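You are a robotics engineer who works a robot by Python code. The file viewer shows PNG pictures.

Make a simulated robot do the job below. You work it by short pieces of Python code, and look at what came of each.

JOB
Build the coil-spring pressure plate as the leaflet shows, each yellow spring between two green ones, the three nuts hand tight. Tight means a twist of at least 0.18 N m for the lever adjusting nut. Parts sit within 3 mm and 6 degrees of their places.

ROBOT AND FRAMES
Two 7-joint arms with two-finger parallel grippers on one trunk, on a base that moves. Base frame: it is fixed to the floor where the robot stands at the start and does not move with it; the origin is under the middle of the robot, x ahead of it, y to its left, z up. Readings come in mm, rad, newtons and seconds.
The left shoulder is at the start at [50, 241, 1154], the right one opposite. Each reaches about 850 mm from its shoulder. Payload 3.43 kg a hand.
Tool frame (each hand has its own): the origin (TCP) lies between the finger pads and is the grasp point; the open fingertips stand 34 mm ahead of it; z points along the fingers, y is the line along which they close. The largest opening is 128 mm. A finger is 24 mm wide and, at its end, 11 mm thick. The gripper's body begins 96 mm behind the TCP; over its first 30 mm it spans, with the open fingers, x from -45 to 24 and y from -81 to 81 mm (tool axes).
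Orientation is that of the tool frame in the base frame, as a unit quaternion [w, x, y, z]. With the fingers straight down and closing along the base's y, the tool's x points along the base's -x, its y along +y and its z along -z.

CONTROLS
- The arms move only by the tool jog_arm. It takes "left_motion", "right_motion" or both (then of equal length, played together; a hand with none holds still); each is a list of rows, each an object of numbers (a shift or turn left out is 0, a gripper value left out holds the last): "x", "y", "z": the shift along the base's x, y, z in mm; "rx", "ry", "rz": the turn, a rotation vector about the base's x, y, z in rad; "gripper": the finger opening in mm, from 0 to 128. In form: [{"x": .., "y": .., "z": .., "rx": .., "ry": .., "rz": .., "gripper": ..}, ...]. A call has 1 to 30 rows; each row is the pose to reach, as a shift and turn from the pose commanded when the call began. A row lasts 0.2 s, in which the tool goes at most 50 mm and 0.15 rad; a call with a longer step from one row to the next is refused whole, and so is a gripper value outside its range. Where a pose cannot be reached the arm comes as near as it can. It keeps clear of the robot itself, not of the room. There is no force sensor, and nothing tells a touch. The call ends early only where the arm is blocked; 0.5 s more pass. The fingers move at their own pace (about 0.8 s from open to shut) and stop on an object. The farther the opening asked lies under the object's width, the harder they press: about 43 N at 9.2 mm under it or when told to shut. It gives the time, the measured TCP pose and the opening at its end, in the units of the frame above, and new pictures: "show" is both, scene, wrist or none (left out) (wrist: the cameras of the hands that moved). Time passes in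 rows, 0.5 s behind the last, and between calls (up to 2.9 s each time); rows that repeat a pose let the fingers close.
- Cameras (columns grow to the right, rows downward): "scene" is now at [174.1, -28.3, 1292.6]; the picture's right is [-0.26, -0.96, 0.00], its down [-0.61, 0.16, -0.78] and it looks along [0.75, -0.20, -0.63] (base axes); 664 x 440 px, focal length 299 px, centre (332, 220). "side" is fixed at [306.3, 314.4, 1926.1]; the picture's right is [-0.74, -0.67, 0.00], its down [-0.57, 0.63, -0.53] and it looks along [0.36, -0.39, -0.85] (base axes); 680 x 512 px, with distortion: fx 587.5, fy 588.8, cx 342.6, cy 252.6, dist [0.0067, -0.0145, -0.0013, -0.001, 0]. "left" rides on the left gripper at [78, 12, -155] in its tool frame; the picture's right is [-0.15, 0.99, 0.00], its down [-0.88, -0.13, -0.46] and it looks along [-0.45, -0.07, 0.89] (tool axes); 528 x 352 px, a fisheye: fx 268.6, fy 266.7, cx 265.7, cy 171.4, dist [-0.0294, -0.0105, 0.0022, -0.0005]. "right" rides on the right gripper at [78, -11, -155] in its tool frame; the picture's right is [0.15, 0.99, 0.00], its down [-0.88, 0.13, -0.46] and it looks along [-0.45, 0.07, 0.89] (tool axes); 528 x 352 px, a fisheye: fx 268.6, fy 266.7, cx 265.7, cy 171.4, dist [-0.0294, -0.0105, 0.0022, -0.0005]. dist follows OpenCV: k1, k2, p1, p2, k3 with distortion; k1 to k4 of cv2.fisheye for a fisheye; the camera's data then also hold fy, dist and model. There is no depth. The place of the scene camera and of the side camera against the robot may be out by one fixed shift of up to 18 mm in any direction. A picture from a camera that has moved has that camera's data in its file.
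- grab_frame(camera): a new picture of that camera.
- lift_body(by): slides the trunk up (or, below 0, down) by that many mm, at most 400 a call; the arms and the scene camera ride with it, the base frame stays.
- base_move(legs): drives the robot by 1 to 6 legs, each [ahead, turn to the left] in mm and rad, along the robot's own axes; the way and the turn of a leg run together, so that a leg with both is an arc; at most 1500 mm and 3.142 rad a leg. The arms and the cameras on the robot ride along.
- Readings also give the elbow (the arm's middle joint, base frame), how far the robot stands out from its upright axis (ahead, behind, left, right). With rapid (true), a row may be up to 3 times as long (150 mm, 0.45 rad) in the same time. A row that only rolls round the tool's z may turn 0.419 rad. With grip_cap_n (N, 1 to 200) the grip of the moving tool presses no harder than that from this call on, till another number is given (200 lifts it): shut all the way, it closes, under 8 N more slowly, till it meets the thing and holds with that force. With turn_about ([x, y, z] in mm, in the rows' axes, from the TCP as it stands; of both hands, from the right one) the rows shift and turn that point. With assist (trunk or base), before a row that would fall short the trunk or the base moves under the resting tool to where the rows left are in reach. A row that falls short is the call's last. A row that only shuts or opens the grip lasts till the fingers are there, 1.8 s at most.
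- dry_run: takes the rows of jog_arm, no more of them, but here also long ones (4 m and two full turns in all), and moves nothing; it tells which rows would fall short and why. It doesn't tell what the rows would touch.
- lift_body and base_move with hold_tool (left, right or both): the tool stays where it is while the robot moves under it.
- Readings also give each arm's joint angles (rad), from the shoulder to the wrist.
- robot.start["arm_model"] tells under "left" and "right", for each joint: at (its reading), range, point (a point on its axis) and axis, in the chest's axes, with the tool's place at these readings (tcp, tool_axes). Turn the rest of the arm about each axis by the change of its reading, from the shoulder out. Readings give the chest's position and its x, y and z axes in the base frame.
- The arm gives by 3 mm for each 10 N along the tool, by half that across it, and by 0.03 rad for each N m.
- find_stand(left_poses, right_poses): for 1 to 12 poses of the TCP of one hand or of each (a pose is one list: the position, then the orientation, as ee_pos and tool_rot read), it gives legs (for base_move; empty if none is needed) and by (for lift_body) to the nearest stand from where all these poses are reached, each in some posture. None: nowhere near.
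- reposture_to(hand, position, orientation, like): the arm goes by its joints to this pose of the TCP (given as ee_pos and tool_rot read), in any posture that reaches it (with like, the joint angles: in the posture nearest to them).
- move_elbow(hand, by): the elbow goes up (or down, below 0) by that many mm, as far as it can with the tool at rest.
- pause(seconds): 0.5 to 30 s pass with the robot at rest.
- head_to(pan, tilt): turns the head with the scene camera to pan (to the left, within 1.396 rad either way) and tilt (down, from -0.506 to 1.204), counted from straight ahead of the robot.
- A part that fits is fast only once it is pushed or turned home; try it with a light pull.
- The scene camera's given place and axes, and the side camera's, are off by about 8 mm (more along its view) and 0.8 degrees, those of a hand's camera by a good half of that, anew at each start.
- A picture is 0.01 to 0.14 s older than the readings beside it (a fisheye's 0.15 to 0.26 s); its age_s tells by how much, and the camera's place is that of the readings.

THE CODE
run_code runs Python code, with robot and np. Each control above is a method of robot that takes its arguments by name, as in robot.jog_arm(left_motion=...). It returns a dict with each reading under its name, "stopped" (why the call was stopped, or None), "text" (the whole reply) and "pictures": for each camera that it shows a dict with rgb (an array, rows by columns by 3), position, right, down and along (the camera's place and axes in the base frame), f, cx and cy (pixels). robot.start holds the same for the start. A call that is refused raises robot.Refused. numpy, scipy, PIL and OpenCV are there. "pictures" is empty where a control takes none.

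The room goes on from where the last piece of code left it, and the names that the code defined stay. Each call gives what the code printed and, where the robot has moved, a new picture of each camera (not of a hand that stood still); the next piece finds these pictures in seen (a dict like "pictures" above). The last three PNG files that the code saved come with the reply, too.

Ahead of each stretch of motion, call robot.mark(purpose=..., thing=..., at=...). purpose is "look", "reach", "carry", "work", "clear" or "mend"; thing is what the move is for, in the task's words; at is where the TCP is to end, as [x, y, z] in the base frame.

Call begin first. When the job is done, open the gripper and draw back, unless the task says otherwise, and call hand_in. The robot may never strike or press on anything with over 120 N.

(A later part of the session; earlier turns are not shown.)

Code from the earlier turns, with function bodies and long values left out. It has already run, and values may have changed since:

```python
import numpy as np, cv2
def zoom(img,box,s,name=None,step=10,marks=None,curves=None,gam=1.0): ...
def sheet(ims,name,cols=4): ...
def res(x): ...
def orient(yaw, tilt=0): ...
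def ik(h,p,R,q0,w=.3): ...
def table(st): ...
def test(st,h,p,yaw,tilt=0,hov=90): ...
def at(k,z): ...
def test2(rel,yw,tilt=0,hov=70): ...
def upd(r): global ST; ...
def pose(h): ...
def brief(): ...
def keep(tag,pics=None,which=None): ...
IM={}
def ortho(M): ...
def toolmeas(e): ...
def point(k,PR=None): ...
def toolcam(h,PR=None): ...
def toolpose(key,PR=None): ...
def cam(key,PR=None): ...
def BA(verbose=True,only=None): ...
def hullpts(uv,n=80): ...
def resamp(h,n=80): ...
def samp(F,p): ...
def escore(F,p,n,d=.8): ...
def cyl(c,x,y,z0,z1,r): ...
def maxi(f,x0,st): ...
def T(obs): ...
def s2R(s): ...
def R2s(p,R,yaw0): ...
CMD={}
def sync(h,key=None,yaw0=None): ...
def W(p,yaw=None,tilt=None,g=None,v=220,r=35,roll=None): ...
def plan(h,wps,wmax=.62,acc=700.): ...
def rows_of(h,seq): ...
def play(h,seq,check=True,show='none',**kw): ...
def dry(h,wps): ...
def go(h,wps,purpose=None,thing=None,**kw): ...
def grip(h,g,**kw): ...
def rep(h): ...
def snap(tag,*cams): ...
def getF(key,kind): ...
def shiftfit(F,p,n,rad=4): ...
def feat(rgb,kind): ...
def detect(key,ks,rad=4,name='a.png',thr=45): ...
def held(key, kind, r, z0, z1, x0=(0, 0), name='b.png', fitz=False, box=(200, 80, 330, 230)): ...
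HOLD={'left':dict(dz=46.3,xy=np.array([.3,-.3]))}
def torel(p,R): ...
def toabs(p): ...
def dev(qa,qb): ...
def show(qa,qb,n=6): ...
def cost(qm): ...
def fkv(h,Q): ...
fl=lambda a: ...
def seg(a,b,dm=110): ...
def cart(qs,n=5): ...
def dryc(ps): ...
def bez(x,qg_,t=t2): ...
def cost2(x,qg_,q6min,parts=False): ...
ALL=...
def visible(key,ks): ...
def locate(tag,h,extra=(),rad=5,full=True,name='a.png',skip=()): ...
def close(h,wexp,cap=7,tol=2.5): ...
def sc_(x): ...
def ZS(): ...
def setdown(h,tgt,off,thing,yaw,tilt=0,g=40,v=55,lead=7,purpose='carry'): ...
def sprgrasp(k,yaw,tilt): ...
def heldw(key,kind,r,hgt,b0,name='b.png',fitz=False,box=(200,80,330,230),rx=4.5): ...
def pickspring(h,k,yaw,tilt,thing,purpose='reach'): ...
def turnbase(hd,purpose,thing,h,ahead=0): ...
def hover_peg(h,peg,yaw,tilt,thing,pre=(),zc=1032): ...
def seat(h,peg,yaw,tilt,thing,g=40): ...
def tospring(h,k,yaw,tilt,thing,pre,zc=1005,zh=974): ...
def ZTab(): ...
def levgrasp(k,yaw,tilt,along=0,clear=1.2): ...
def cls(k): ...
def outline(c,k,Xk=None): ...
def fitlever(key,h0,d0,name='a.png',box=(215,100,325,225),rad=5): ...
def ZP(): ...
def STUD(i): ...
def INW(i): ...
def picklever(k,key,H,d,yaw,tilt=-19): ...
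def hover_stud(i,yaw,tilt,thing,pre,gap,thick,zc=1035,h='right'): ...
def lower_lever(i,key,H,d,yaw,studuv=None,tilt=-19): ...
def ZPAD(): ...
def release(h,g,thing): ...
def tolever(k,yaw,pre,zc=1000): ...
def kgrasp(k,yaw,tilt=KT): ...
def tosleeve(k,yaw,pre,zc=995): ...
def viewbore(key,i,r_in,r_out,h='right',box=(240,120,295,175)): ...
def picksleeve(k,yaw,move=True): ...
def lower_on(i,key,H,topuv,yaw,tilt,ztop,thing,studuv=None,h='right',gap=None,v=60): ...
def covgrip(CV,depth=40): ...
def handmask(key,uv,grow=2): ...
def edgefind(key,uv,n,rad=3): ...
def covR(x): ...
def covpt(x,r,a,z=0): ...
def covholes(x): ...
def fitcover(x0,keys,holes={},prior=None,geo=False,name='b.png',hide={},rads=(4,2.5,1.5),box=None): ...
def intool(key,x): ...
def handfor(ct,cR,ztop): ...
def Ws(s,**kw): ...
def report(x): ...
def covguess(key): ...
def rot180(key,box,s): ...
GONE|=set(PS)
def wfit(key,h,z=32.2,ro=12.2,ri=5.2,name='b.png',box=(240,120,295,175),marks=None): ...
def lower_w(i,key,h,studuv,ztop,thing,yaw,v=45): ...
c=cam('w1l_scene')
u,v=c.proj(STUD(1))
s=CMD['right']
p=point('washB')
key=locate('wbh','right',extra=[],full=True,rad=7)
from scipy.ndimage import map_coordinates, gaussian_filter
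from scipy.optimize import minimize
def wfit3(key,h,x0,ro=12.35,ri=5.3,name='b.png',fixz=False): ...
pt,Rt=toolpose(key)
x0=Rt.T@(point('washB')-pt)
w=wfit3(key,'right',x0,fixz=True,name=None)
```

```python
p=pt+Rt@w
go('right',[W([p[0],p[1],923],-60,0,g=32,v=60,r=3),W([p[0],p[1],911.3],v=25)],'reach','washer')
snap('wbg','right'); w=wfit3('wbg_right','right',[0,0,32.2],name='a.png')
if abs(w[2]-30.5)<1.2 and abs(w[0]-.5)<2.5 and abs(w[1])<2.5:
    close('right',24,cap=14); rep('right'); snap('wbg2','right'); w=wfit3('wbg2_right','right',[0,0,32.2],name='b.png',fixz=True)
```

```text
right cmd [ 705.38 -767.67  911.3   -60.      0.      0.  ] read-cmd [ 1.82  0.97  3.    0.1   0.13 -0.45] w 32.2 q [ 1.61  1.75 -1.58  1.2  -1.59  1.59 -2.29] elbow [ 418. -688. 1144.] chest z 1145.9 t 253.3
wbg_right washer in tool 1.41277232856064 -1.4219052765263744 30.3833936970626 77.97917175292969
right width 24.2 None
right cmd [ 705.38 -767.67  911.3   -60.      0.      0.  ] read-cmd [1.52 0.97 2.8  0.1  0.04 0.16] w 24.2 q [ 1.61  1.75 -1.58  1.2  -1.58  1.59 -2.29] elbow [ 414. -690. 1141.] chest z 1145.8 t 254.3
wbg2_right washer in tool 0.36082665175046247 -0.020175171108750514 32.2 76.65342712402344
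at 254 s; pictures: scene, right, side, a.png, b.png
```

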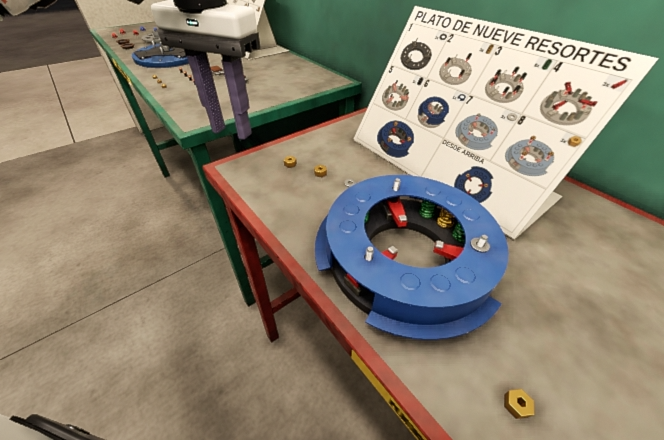

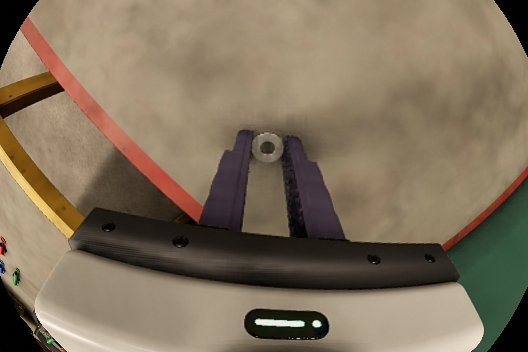

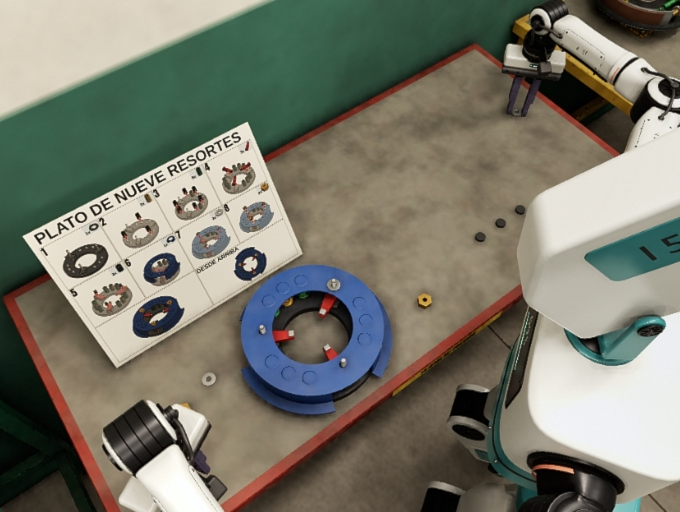

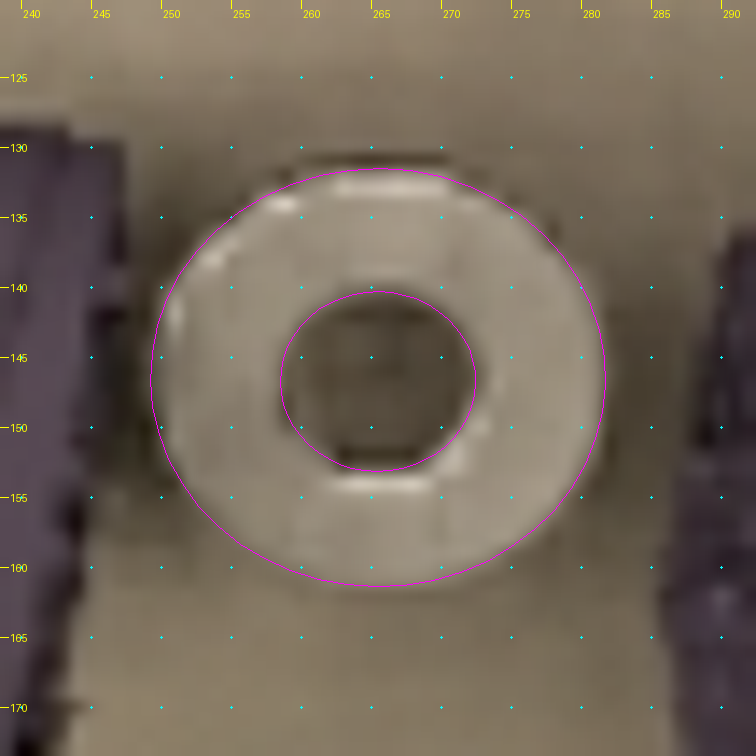

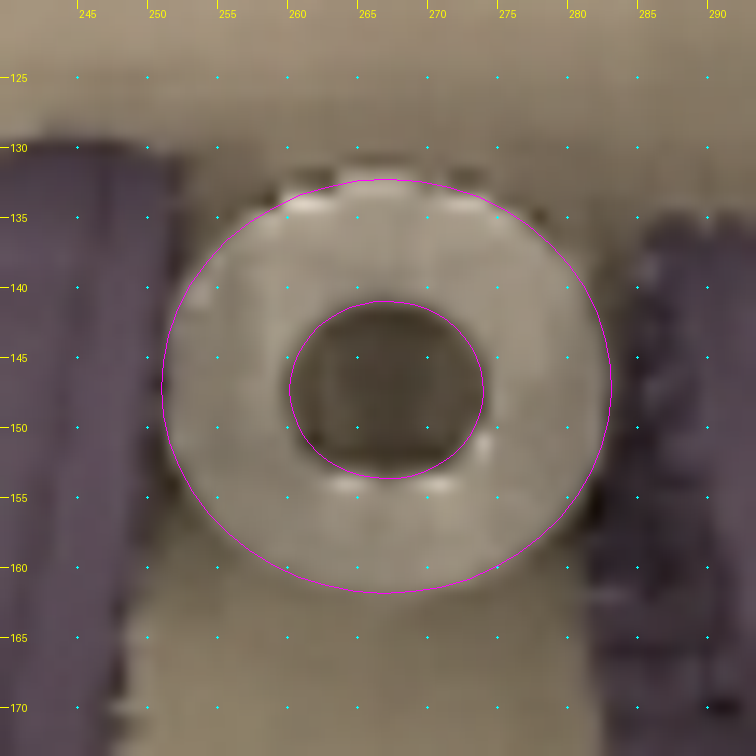

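```python
HOLD['right']=dict(off=w); GONE.add('washB')
s=CMD['right']; S=STUD(0); ph=S+[0,0,5.5+2]-orient(-60,0)@w
go('right',[W([s[0],s[1],s[2]+25],v=70,r=15),W([s[0]-30,s[1]+170,1000],-60,0,r=80),W([ph[0]+4,ph[1]-22,ph[2]+18],r=20),W(ph,v=70)],'carry','washer')
key=locate('w0h','right',extra=['S0','S1','S2','nut2','nut3','washC'],skip=['S0'],full=False)
H=viewbore(key,0,5.2,12.2); wfit3(key,'right',w,name=None,fixz=True)
```

```text
right cmd [ 565.22   24.22 1005.48  -60.      0.      0.  ] read-cmd [ 0.58  1.08  1.62  0.16  0.27 -0.24] w 24.2 q [ 1.77  0.01 -1.49  1.45 -1.39  1.68 -0.28] elbow [ 620. -270. 1208.] chest z 1145.4 t 259.2
w0h_right {'S2': ([-4.6, -3.9], 62), 'nut2': ([0.6, 0.7], 99), 'washC': ([0.2, 1.0], 56)}
seen-cmd [ 0.07  1.15  1.73  0.15  0.23 -0.17] bad {'S2': [4.7, 4.7]}
top-stud [0.05 0.99 9.23] stud px [266.29 143.95] top px [267.12 147.42]
w0h_right washer in tool 0.2682057257210474 -0.08605485118402315 32.2 81.86114501953125
at 259 s; pictures: scene, right, side, a.png, b.png
```

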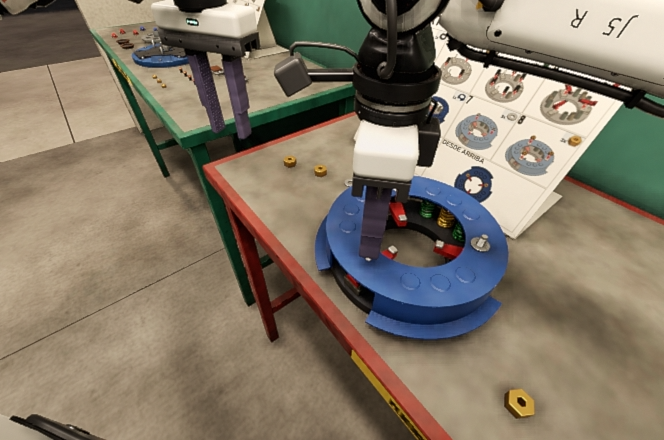

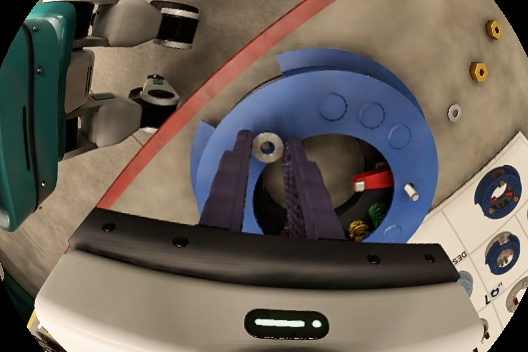

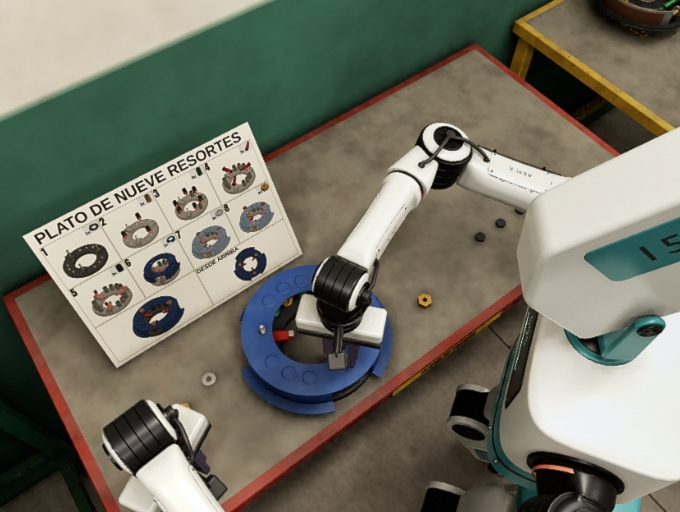

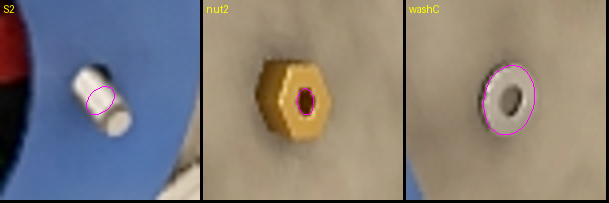

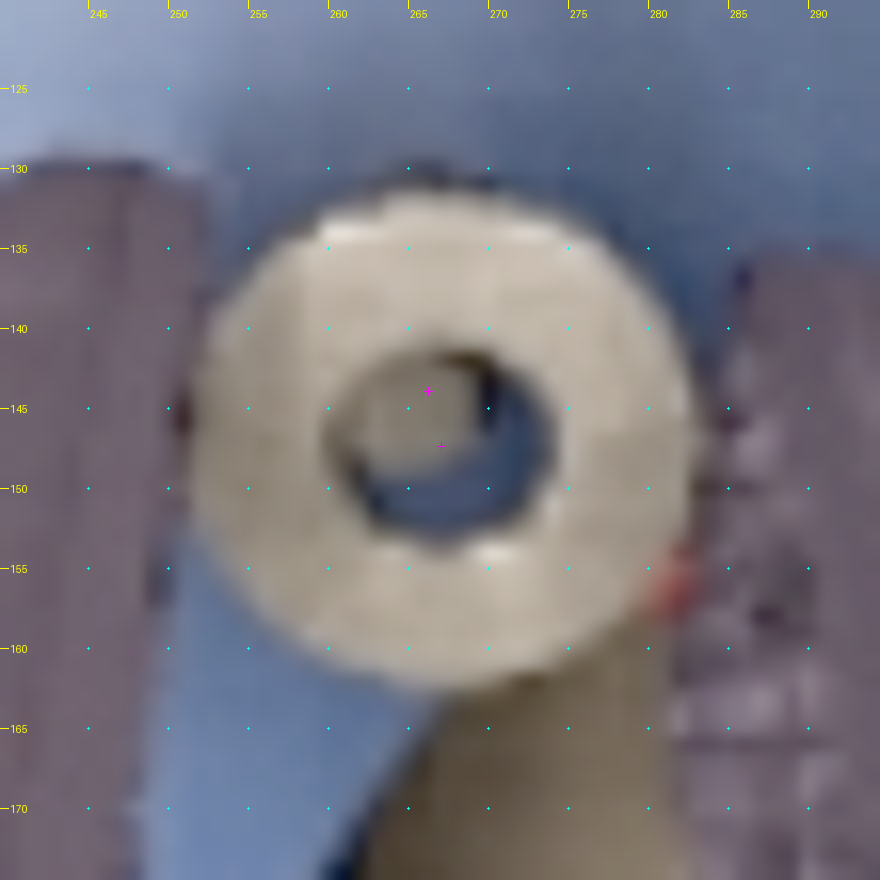

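```python
BA(0,only=[key]); detect(key,['S2','nut2','washC','nut3'],rad=2,name='a.png',thr=30); BA(0,only=[key]); old=CMD['right'].copy(); sync('right',key); print(CMD['right']-old)
c=cam(key); print({k:np.round(c.proj(point(k))-uv,1).tolist() for k,uv in IM[key]['obs'].items()})
pt,Rt=toolpose(key); H=pt+Rt@HOLD['right']['off']; S_=c.onz((264.8,144.9),STUD(0)[2]); print(H-STUD(0), S_-STUD(0))
b=np.linspace(0,2*np.pi,49); zoom(IM[key]['p']['rgb'],(252,132,282,162),28,'b.png',gam=.7,step=5,curves=[c.proj(np.c_[S_[0]+r*np.cos(b),S_[1]+r*np.sin(b),np.full(49,S_[2]-dz)]) for r,dz in((3.6,0),)])
```

```text
w0h_right {'S2': ([-0.2, 1.0], 59), 'nut2': ([0.2, -0.0], 99), 'washC': ([-0.1, 0.2], 56), 'nut3': ([0.3, -0.1], 105)}
[ 0.26  0.68 -1.25 -0.05  0.01  0.02]
{'S2': [0.0, -0.3], 'nut2': [-0.1, 0.1], 'washC': [0.1, 0.0], 'nut3': [-0.1, 0.1]}
[0.32 1.68 7.99] [-0.45 -0.31  0.  ]
at 259 s; pictures: a.png, b.png
```

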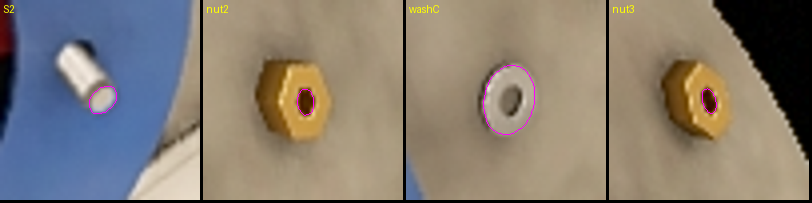

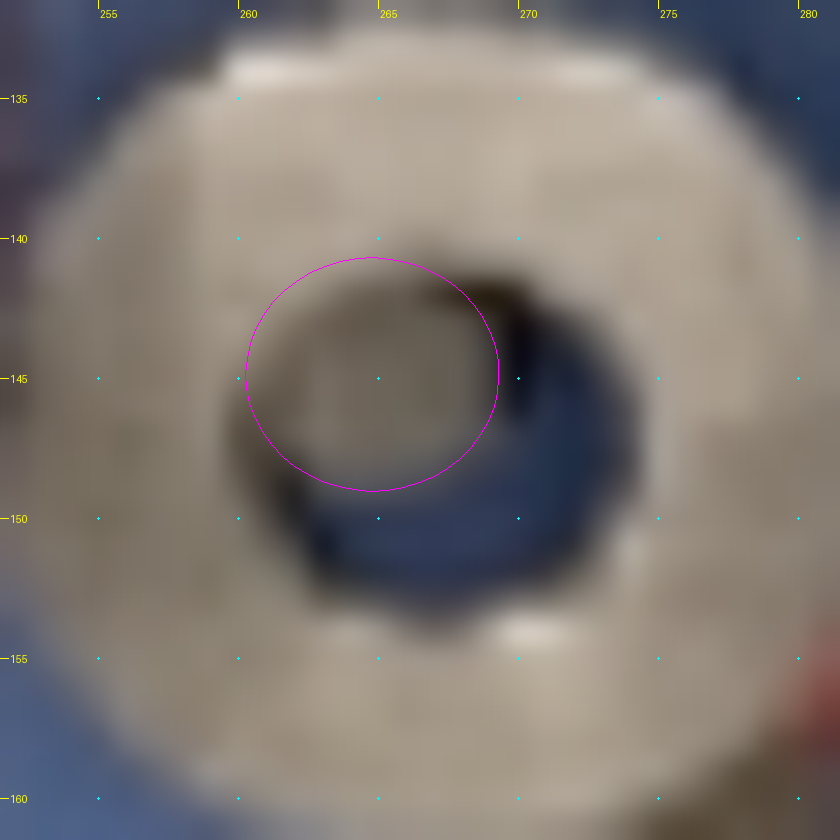

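```python
def loc2(tag,h,extra,skip=(),name=None):
    key=tag+'_'+h; snap(tag,h); ks=[k for k in visible(key,list(ALL)+list(extra)) if k not in skip]
    detect(key,[k for k in ks if k[0]!='S'],rad=5,name=None); BA(0,only=[key]); detect(key,ks,rad=2,name=name,thr=35); BA(0,only=[key])
    c=cam(key); e={k:np.round(c.proj(point(k))-uv,1).tolist() for k,uv in IM[key]['obs'].items() if np.abs(c.proj(point(k))-uv).max()>1.0}
    old=CMD[h].copy(); sync(h,key); print('seen-cmd',CMD[h]-old,'bad',e); return key
EX=['S0','S1','S2','nut2','nut3','washC']
def lower_w(i,key,h,studuv,ztop,thing,yaw,v=45):
    c=cam(key); S_=c.onz(studuv,STUD(i)[2]); off=HOLD[h]['off']; pt,Rt=toolpose(key); H=pt+Rt@off; s=CMD[h]
    print('stud seen',S_,'shift',(S_-H)[:2]); p=np.array([S_[0],S_[1],ztop])-orient(yaw,0)@off
    go(h,[W([p[0],p[1],s[2]-2],yaw,0,v=15,r=1),W([p[0],p[1],s[2]-9],v=22,r=1),W(p,v=v)],'carry',thing)
    k=loc2('lo%d_%d'%(i,len(IM)),h,EX,skip=['S%d'%i]); pt,Rt=toolpose(k)
    print('top by hand - place',pt+Rt@off-[S_[0],S_[1],ztop])
    zoom(IM[k]['p']['rgb'],(235,115,300,180),12,'c.png',gam=.7,step=0); return k
k=lower_w(0,key,'right',(264.9,144.9),951.3,'washer',-60)
snap('w0l','scene'); c=cam('w0l_scene'); u,v=c.proj(STUD(0)); zoom(IM['w0l_scene']['p']['rgb'],(int(u)-35,int(v)-35,int(u)+35,int(v)+35),10,'b.png',step=0)
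```

```text
stud seen [564.63  24.27 965.78] shift [-0.71 -1.94]
right cmd [564.83  23.96 983.5  -60.     0.     0.  ] read-cmd [-0.43  0.54  0.1   0.16  0.21 -0.14] w 24.2 q [ 1.73  0.03 -1.51  1.49 -1.42  1.65 -0.27] elbow [ 623. -269. 1196.] chest z 1145.4 t 260.3
lo0_101_right {'nut2': ([-0.8, -0.3], 96), 'washC': ([-0.8, -0.4], 61)}
lo0_101_right {'S2': ([0.2, -0.0], 56), 'nut2': ([-0.1, 0.1], 96), 'washC': ([-0.1, -0.1], 61)}
seen-cmd [ 0.86  0.43  1.52  0.05  0.11 -0.04] bad {}
top by hand - place [0.87 0.37 1.52]
at 260 s; pictures: scene, right, side, c.png, b.png
```

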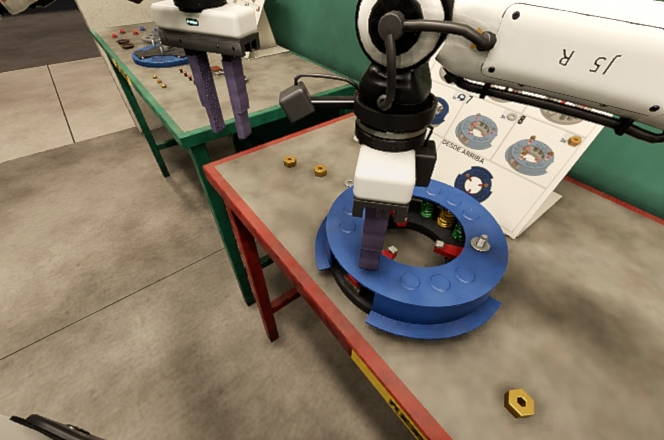

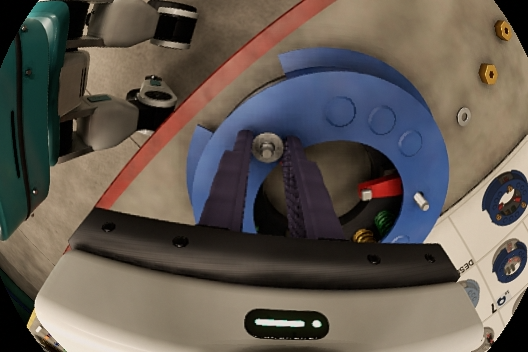

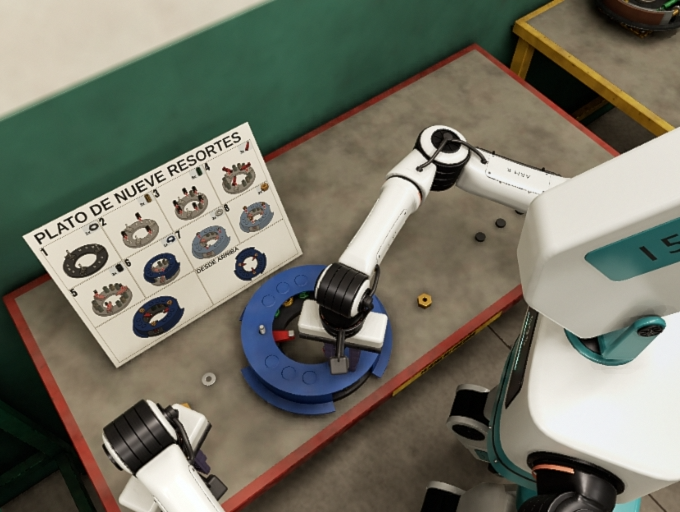

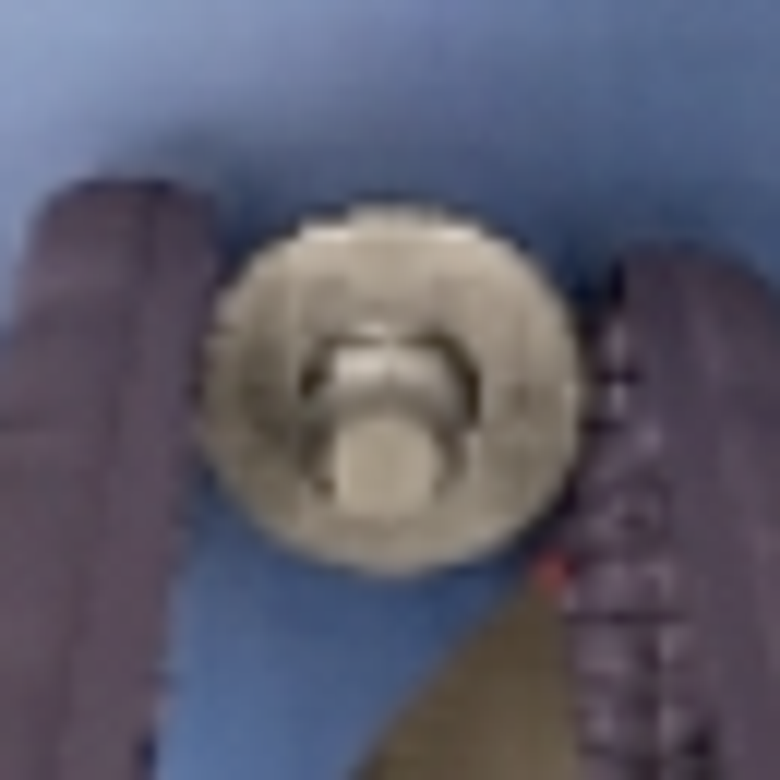

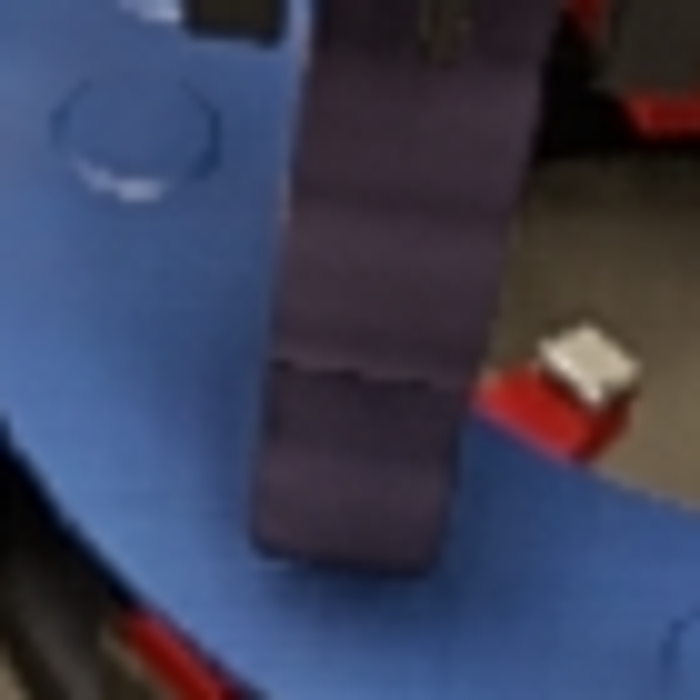

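```python
def hexpts(x,y,z,af,th,n=7,d=0,m=.3):
    P=[]
    for k in range(6):
        a=np.radians(th+60*k); nv=np.array([np.cos(a),np.sin(a)]); tv=np.array([-nv[1],nv[0]]); hw=af/2*np.tan(np.pi/6)
        for t in np.linspace(-1+m,1-m,n): P.append(np.r_[np.array([x,y])+nv*(af/2+d)+tv*t*hw,z])
    return np.array(P)
def hexline(x,y,z,af,th):
    a=np.radians(th+30+60*np.arange(7)); R=af/2/np.cos(np.pi/6); return np.c_[x+R*np.cos(a),y+R*np.sin(a),np.full(7,z)]
def hexfit(key,c,p,af=27,ths=np.arange(0,60,3),name=None,fitaf=True,rng=1.5,dd=.6,h_=None):
    im=gaussian_filter(IM[key]['p']['rgb'].astype(np.float32),(.5,.5,0))
    def val(P):
        uv=c.proj(P); return np.stack([map_coordinates(im[...,j],[uv[:,1],uv[:,0]],order=1) for j in range(3)],1)
    def f(v):
        A=v[3] if fitaf else af
        return -np.linalg.norm(val(hexpts(v[0],v[1],p[2],A,v[2],d=-dd))-val(hexpts(v[0],v[1],p[2],A,v[2],d=dd)),axis=1).clip(0,110).mean()
    best=min([(f([p[0]+dx,p[1]+dy,t,af]),dx,dy,t) for t in ths for dx in np.arange(-rng,rng+.1,.75) for dy in np.arange(-rng,rng+.1,.75)])
    v0=np.array([p[0]+best[1],p[1]+best[2],best[3],af]); r=minimize(f,v0,method='Nelder-Mead',options=dict(initial_simplex=np.vstack([v0,v0+np.diag([.5,.5,2,.6])]))); v=r.x
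    if not fitaf: v[3]=af
    L=c.proj(hexline(v[0],v[1],p[2],v[3],v[2])); m=L[:6].mean(0).round().astype(int); cv=[L]
    if h_: cv.append(c.proj(hexline(v[0],v[1],p[2]+h_,v[3],v[2])))
    R_=int(max(16,np.abs(L-m).max()+10)); img=zoom(IM[key]['p']['rgb'],(m[0]-R_,m[1]-R_,m[0]+R_,m[1]+R_),int(380/(2*R_)) if not name else int(800/(2*R_)),name,gam=.9,step=0,curves=cv)
    print(key,'hex',v.round(2),round(-r.fun)); return v,img
ims=[]
for k_,n_ in (('wag_right','nut1'),('n0_right','nut1'),('wah_right','nut1'),('w1h_right','nut1'),('w0h_right','nut2'),('w0h_right','nut3')):
    c=cam(k_ if k_!='n0_right' else 'wah_right'); v,im=hexfit(k_,c,point(n_),h_=-12.8); ims.append(im.resize((380,380)))
sheet(ims,'a.png',3); print(point('nut1'),point('nut2'),point('nut3'),point('washC'))
```

```text
wag_right hex [ 551.62 -199.46   46.57   24.52] 107
n0_right hex [ 551.74 -199.31   46.05   24.53] 109
wah_right hex [ 551.75 -199.39   45.82   24.56] 109
w1h_right hex [ 551.44 -199.17   46.49   24.2 ] 80
w0h_right hex [731.85 264.62  22.18  25.2 ] 39
w0h_right hex [712.69 338.18  -0.73  24.58] 37
[ 551.17 -199.24  891.59] [732.55 264.45 891.59] [713.31 338.31 891.59] [747.86 194.28 880.25]
at 260 s; pictures: a.png
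```

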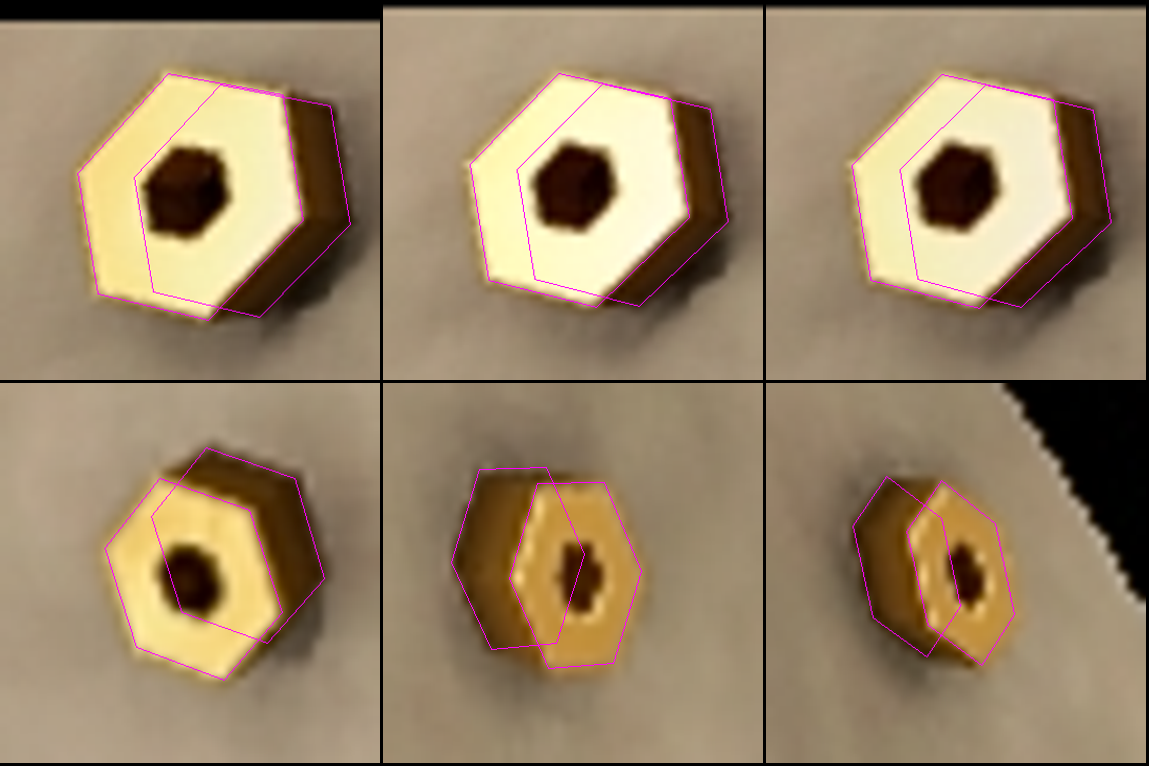

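```python
def dryT(h,states):
    rows=rows_of(h,[(np.array(s,float),None) for s in states]); return robot.dry_run(**{h+'_motion':rows})['text']
for nm,yaw,z in (('washC',20,912),('nut2',52,914),('nut2',112,914),('nut3',29,914),('nut3',89,914)):
    p=point(nm); print(nm,yaw,dryT('left',[[p[0],p[1],1000,yaw,0,0],[p[0],p[1],z,yaw,0,0]])[:400])
for i in (0,2):
    p=STUD(i); print('left S',i,dryT('left',[[p[0],p[1]+100,1030,20,0,0]]+[[p[0],p[1],1000,y,0,0] for y in range(20,341,20)])[:600])
```

```text
washC 20 every row is in reach
nut2 52 every row is in reach
nut2 112 every row is in reach
nut3 29 every row is in reach
nut3 89 every row is in reach
left S 0 left hand would fall short: row 2, 3, 4, 5, 6, 7, 8, 9, 10, 11, 12, 13, 14, 15, 16, 17, 18 (row 2: the arm would meet the other arm; short by 105.0 mm and 0.0 rad; the last pose is in reach with the trunk moved by -300.0 mm; with assist the robot looks for a place from which the rows are in reach)
left S 2 left hand would fall short: row 12, 13, 14, 15, 16, 17, 18 (row 12: joint 7 at its end (1 is at the shoulder); short by 1.0 mm and 2.059 rad; another posture of the arm reaches the last pose; with assist the robot looks for a place from which the rows are in reach)
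at 260 s; pictures: scene, side
```

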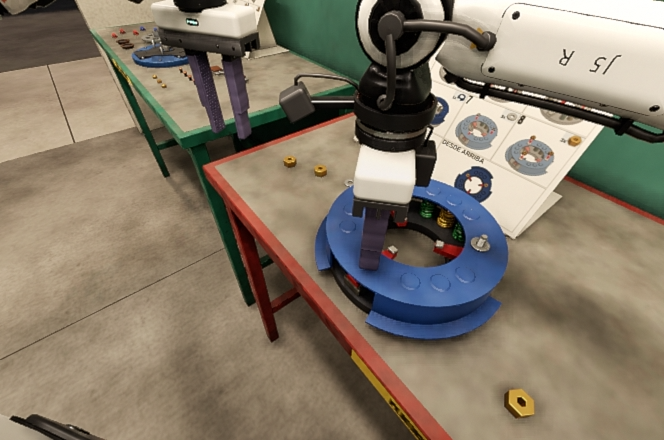

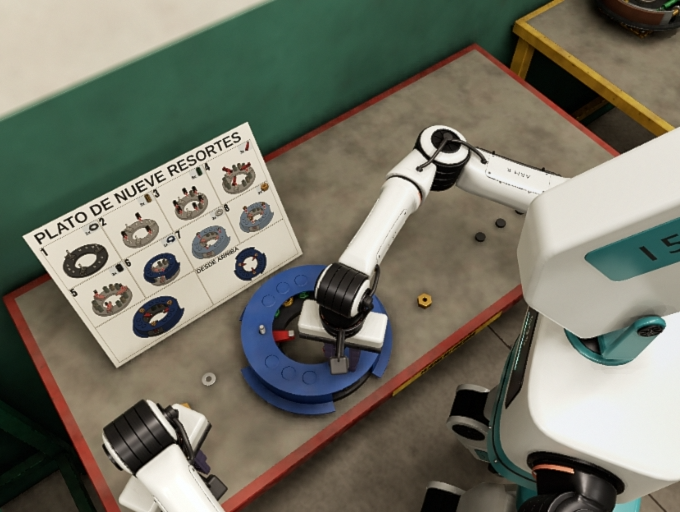

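```python
release('right',38,'washer')
snap('w0r','right'); wfit3('w0r_right','right',[0,0,34],name='c.png')
s=CMD['right']; p=point('nut1')
go('right',[W([s[0],s[1],1020],v=140,r=18),W([p[0]+2,p[1]+45,1010],5,0,r=45),W([p[0],p[1],950],16.2,0,v=150)],'reach','nut')
kn=loc2('n1h','right',EX); v,_=hexfit(kn,cam(kn),point('nut1'),af=24.5,name='b.png',h_=-12.8)
p=point('washC')
go('left',[W([p[0]-25,p[1]+20,1010],20,0,g=38,r=45),W([p[0],p[1],936],v=150)],'reach','washer')
key=loc2('wch','left',EX,name='a.png')
print([j['range'] for j in robot.start['arm_model']['left']['joints']] if 'joints' in robot.start['arm_model']['left'] else robot.start['arm_model']['left'].keys())
```

```text
right width 38.0 None
w0r_right washer in tool 2.4886986277478176 -0.40034874997792047 29.95496733434096 58.69957733154297
right cmd [ 551.17 -199.24  950.     16.2     0.      0.  ] read-cmd [ 0.23  0.14  1.3   0.01 -0.34  0.05] w 38.0 q [ 1.55  0.74 -1.39  2.3  -1.47  1.7  -1.5 ] elbow [ 636. -487. 1146.] chest z 1147.3 t 264.3
n1h_right {'disk1': ([-0.8, 0.5], 63), 'disk2': ([-0.8, 0.3], 63), 'nut1': ([-0.2, 0.6], 71)}
n1h_right {'disk1': ([-0.1, 0.1], 63), 'disk2': ([-0.1, -0.0], 63), 'nut1': ([0.1, -0.0], 71)}
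seen-cmd [-0.01  0.22  0.29 -0.06 -0.29  0.11] bad {}
n1h_right hex [ 551.03 -198.97   46.07   25.09] 79
left cmd [747.86 194.28 936.    20.     0.     0.  ] read-cmd [-1.76  1.22 -3.9   0.17  0.15  0.21] w 38.3 q [ 1.62  0.19 -1.6   0.65 -1.53  1.59 -2.68] elbow [ 448.  205. 1163.] chest z 1147.3 t 266.4
wch_left {'nut2': ([-0.3, -0.1], 92), 'nut3': ([0.2, -0.3], 119), 'washC': ([-1.0, 0.1], 54)}
wch_left {'S2': ([-0.1, -1.0], 48), 'nut2': ([-0.0, -0.0], 93), 'nut3': ([0.2, -0.2], 120), 'washC': ([-0.2, 0.2], 55)}
seen-cmd [-1.41  1.34 -4.32  0.36  0.1   0.12] bad {}
dict_keys(['at', 'range', 'point', 'axis', 'slides', 'tcp', 'tool_axes'])
at 266 s; pictures: scene, right, left, side, c.png, b.png, a.png
```

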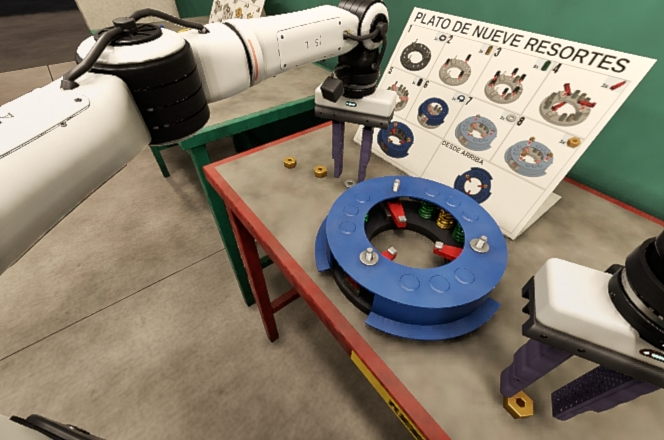

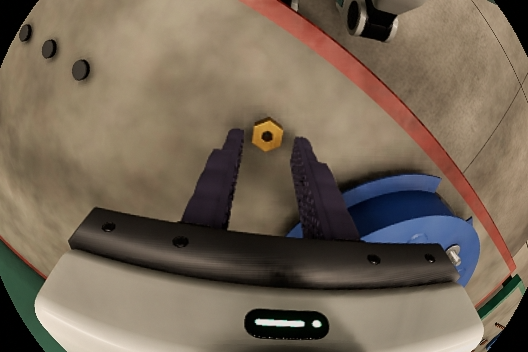

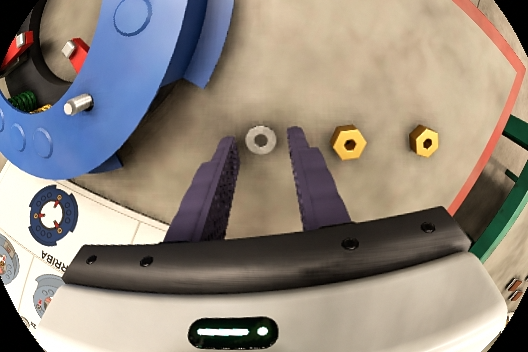

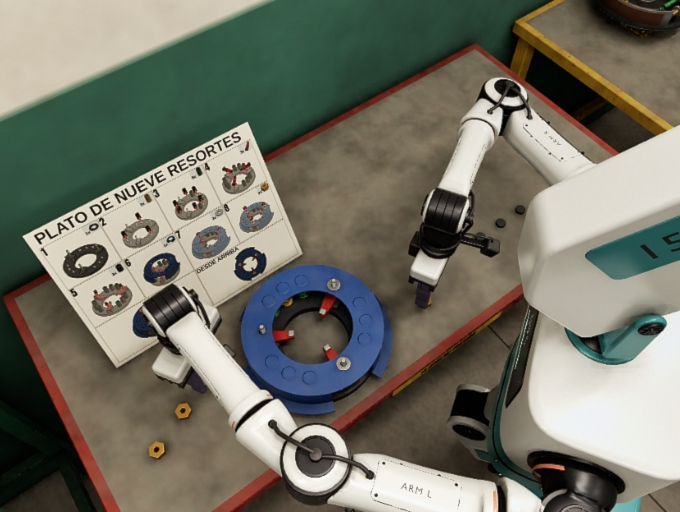

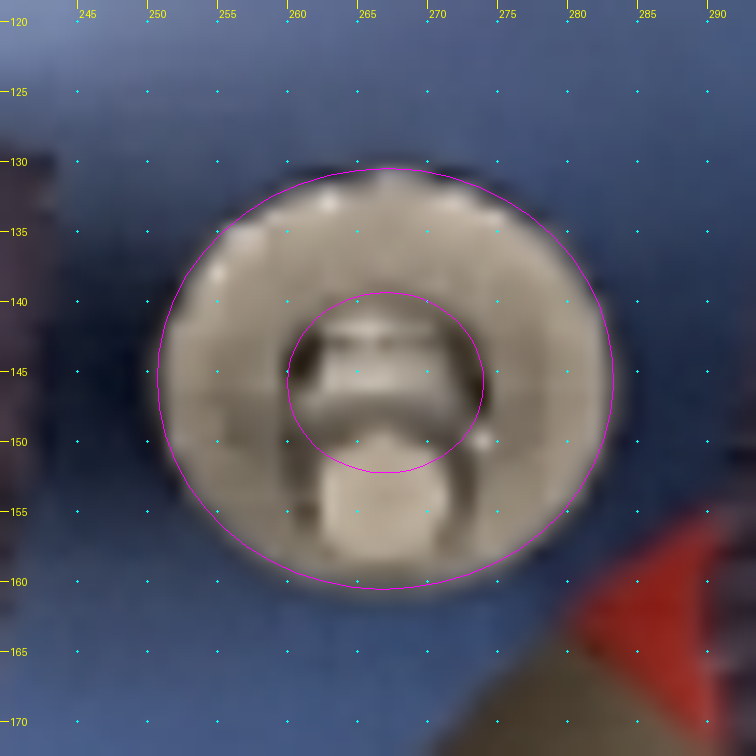

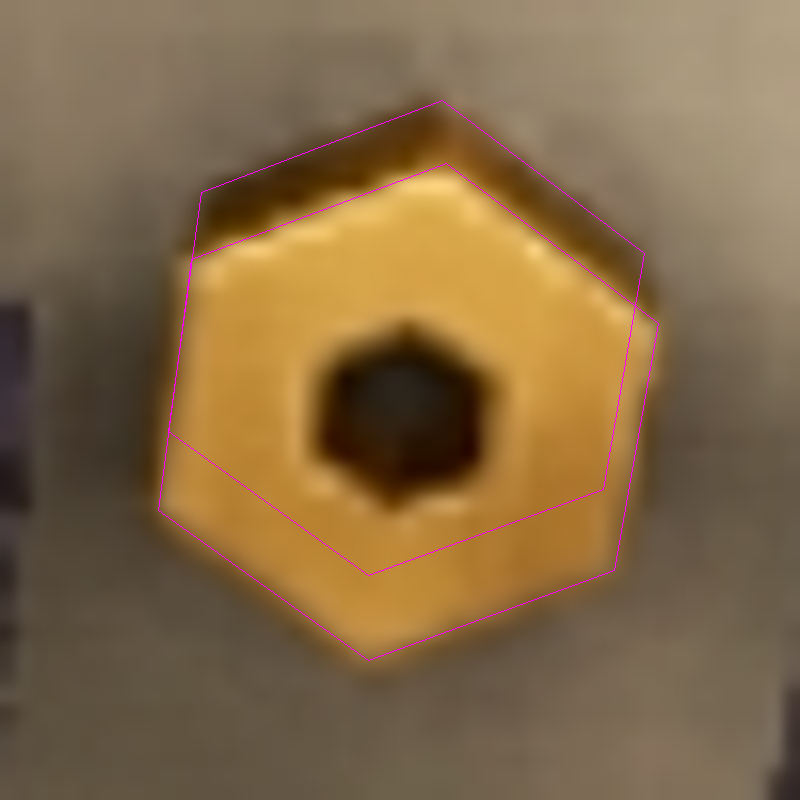

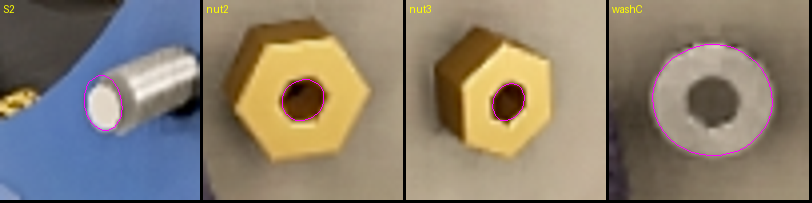

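```python
am=robot.start['arm_model']
for h in('left','right'): print(h,np.round(am[h]['range'],2).tolist(),np.round(am[h]['axis'][6],2),np.round(am[h]['tool_axes'],2).tolist())
pt,Rt=toolpose(key); x0=Rt.T@(point('washC')-pt); print(x0)
wfit3(key,'left',x0); w=wfit3(key,'left',x0,fixz=True,name=None); print(pt+Rt@w, pt, pose('left')[0])
ims=[]
for n_ in('nut2','nut3'):
    v,im=hexfit(key,cam(key),point(n_),af=24.7,h_=-12.8); ims.append(im.resize((380,380)))
sheet(ims,'a.png',2)
for i in (0,2):
    p=STUD(i)
    print('left S',i,dryT('left',[[747,194,1020,20,0,0],[p[0],p[1]+20,1030,20,0,0]]+[[p[0],p[1],1000,y,0,0] for y in range(20,361,20)])[:600])
    print('left S',i,dryT('left',[[747,194,1020,20,0,0],[p[0],p[1]+20,1030,20,0,0]]+[[p[0],p[1],1000,y,0,0] for y in range(20,-200,-20)])[:600])
```

```text
left [[-1.15, 2.97], [-0.4, 2.57], [-2.57, 2.57], [0.03, 2.51], [-2.86, 2.86], [-2.01, 2.01], [-3.0, 3.0]] [0. 0. 1.] [[-1.0, -0.0, 0.0], [-0.0, 1.0, -0.0], [-0.0, -0.0, -1.0]]
right [[-1.15, 2.97], [-0.4, 2.57], [-2.57, 2.57], [0.03, 2.51], [-2.86, 2.86], [-2.01, 2.01], [-3.0, 3.0]] [ 0. -0. -1.] [[-1.0, -0.0, 0.0], [-0.0, 1.0, -0.0], [0.0, -0.0, -1.0]]
[-0.77 -1.86 51.43]
wch_left washer in tool 0.1382205089629417 -1.7281361620804145 47.5991368866873 90.93426513671875
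wch_left washer in tool -1.253285572579355 -2.02278802928588 51.42560276837559 88.89585876464844
[748.37 194.3  880.25] [746.45 195.63 931.68] [746.1 195.5 932.1]
wch_left hex [732.36 264.28  22.41  25.04] 87
wch_left hex [713.1  338.3   58.05  24.45] 80
left S 0 left hand would fall short: row 13, 14, 15, 16, 17 (row 13: joint 7 at its end (1 is at the shoulder); short by 0.0 mm and 1.536 rad; another posture of the arm reaches the last pose; with assist the robot looks for a place from which the rows are in reach)
left S 0 left hand would fall short: row 7, 8, 9, 10, 11, 12 (row 7: joint 7 at its end (1 is at the shoulder); short by 0.0 mm and 0.122 rad; another posture of the arm reaches the last pose; with assist the robot looks for a place from which the rows are in reach)
left S 2 left hand would fall short: row 13, 14, 15, 16, 17, 18, 19 (row 13: joint 7 at its end (1 is at the shoulder); short by 1.0 mm and 2.094 rad; another posture of the arm reaches the last pose; with assist the robot looks for a place from which the rows are in reach)
left S 2 left hand would fall short: row 6, 7, 8, 9, 10, 11, 12 (row 6: joint 7 at its end (1 is at the shoulder); short by 1.0 mm and 0.332 rad; another posture of the arm reaches the last pose; with assist the robot looks for a place from which the rows are in reach)
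at 266 s; pictures: scene, side, b.png, a.png
```

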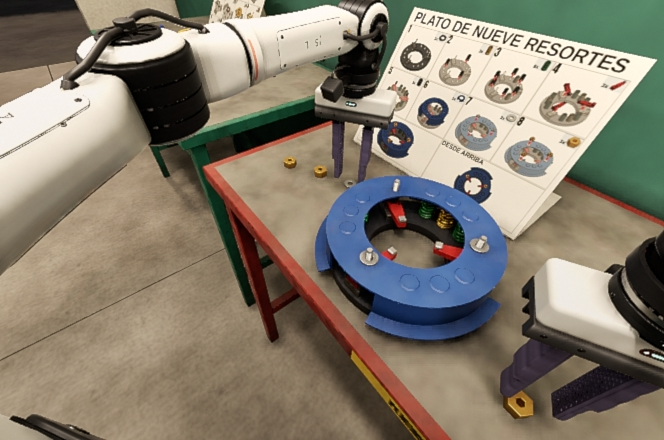

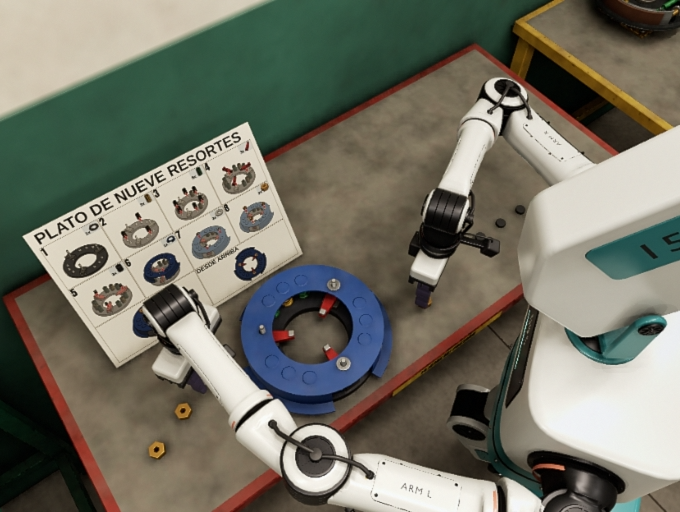

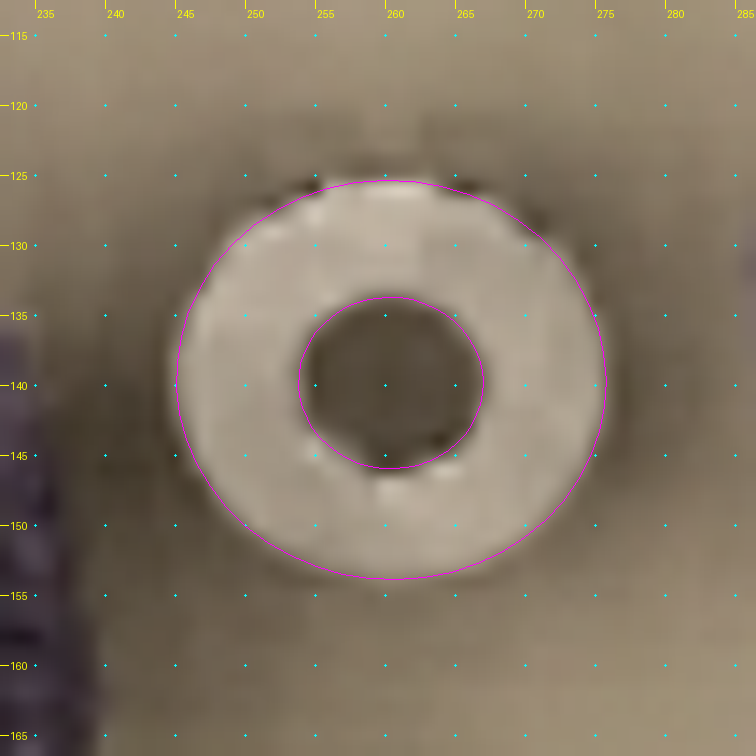

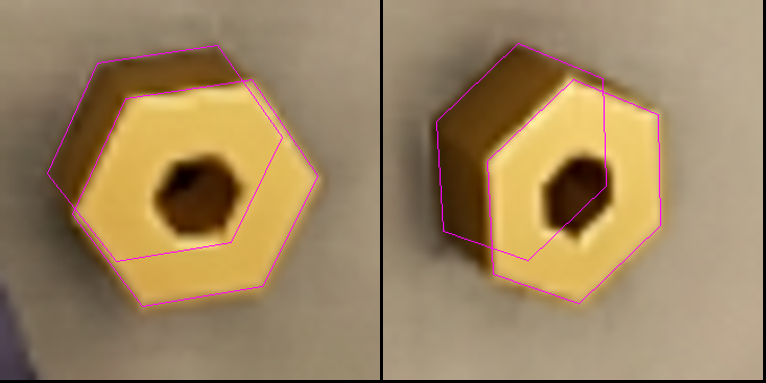

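```python
p=pt+Rt@((w+np.array([.14,-1.73,47.6]))/2)
go('left',[W([p[0],p[1],922],20,0,g=32,v=60,r=3),W([p[0],p[1],911.8],v=25)],'reach','washer')
snap('wcg','left'); w=wfit3('wcg_left','left',[0,0,32.2],name='a.png')
if 27<w[2]<31.2 and abs(w[0]-.5)<2.5 and abs(w[1])<2.5:
    close('left',24,cap=14); rep('left'); snap('wcg2','left'); w=wfit3('wcg2_left','left',[0,0,32.2],name='b.png',fixz=True)
```

```text
left cmd [747.67 194.19 911.8   20.     0.     0.  ] read-cmd [ 0.03 -0.39  1.6  -0.55  0.04  0.23] w 31.4 q [ 1.58  0.18 -1.61  0.64 -1.54  1.56 -2.7 ] elbow [ 447.  205. 1150.] chest z 1147.3 t 267.5
wcg_left washer in tool 0.40494510856270827 1.030503582188948 30.800292554605846 95.26971435546875
left width 24.2 None
left cmd [747.67 194.19 911.8   20.     0.     0.  ] read-cmd [-0.27 -0.69  1.5  -0.55  0.25  0.07] w 24.2 q [ 1.58  0.18 -1.6   0.65 -1.54  1.56 -2.69] elbow [ 446.  205. 1151.] chest z 1147.3 t 268.5
wcg2_left washer in tool -0.037272584644875865 0.13921809152052417 32.2 91.6846923828125
at 269 s; pictures: scene, left, side, a.png, b.png
```

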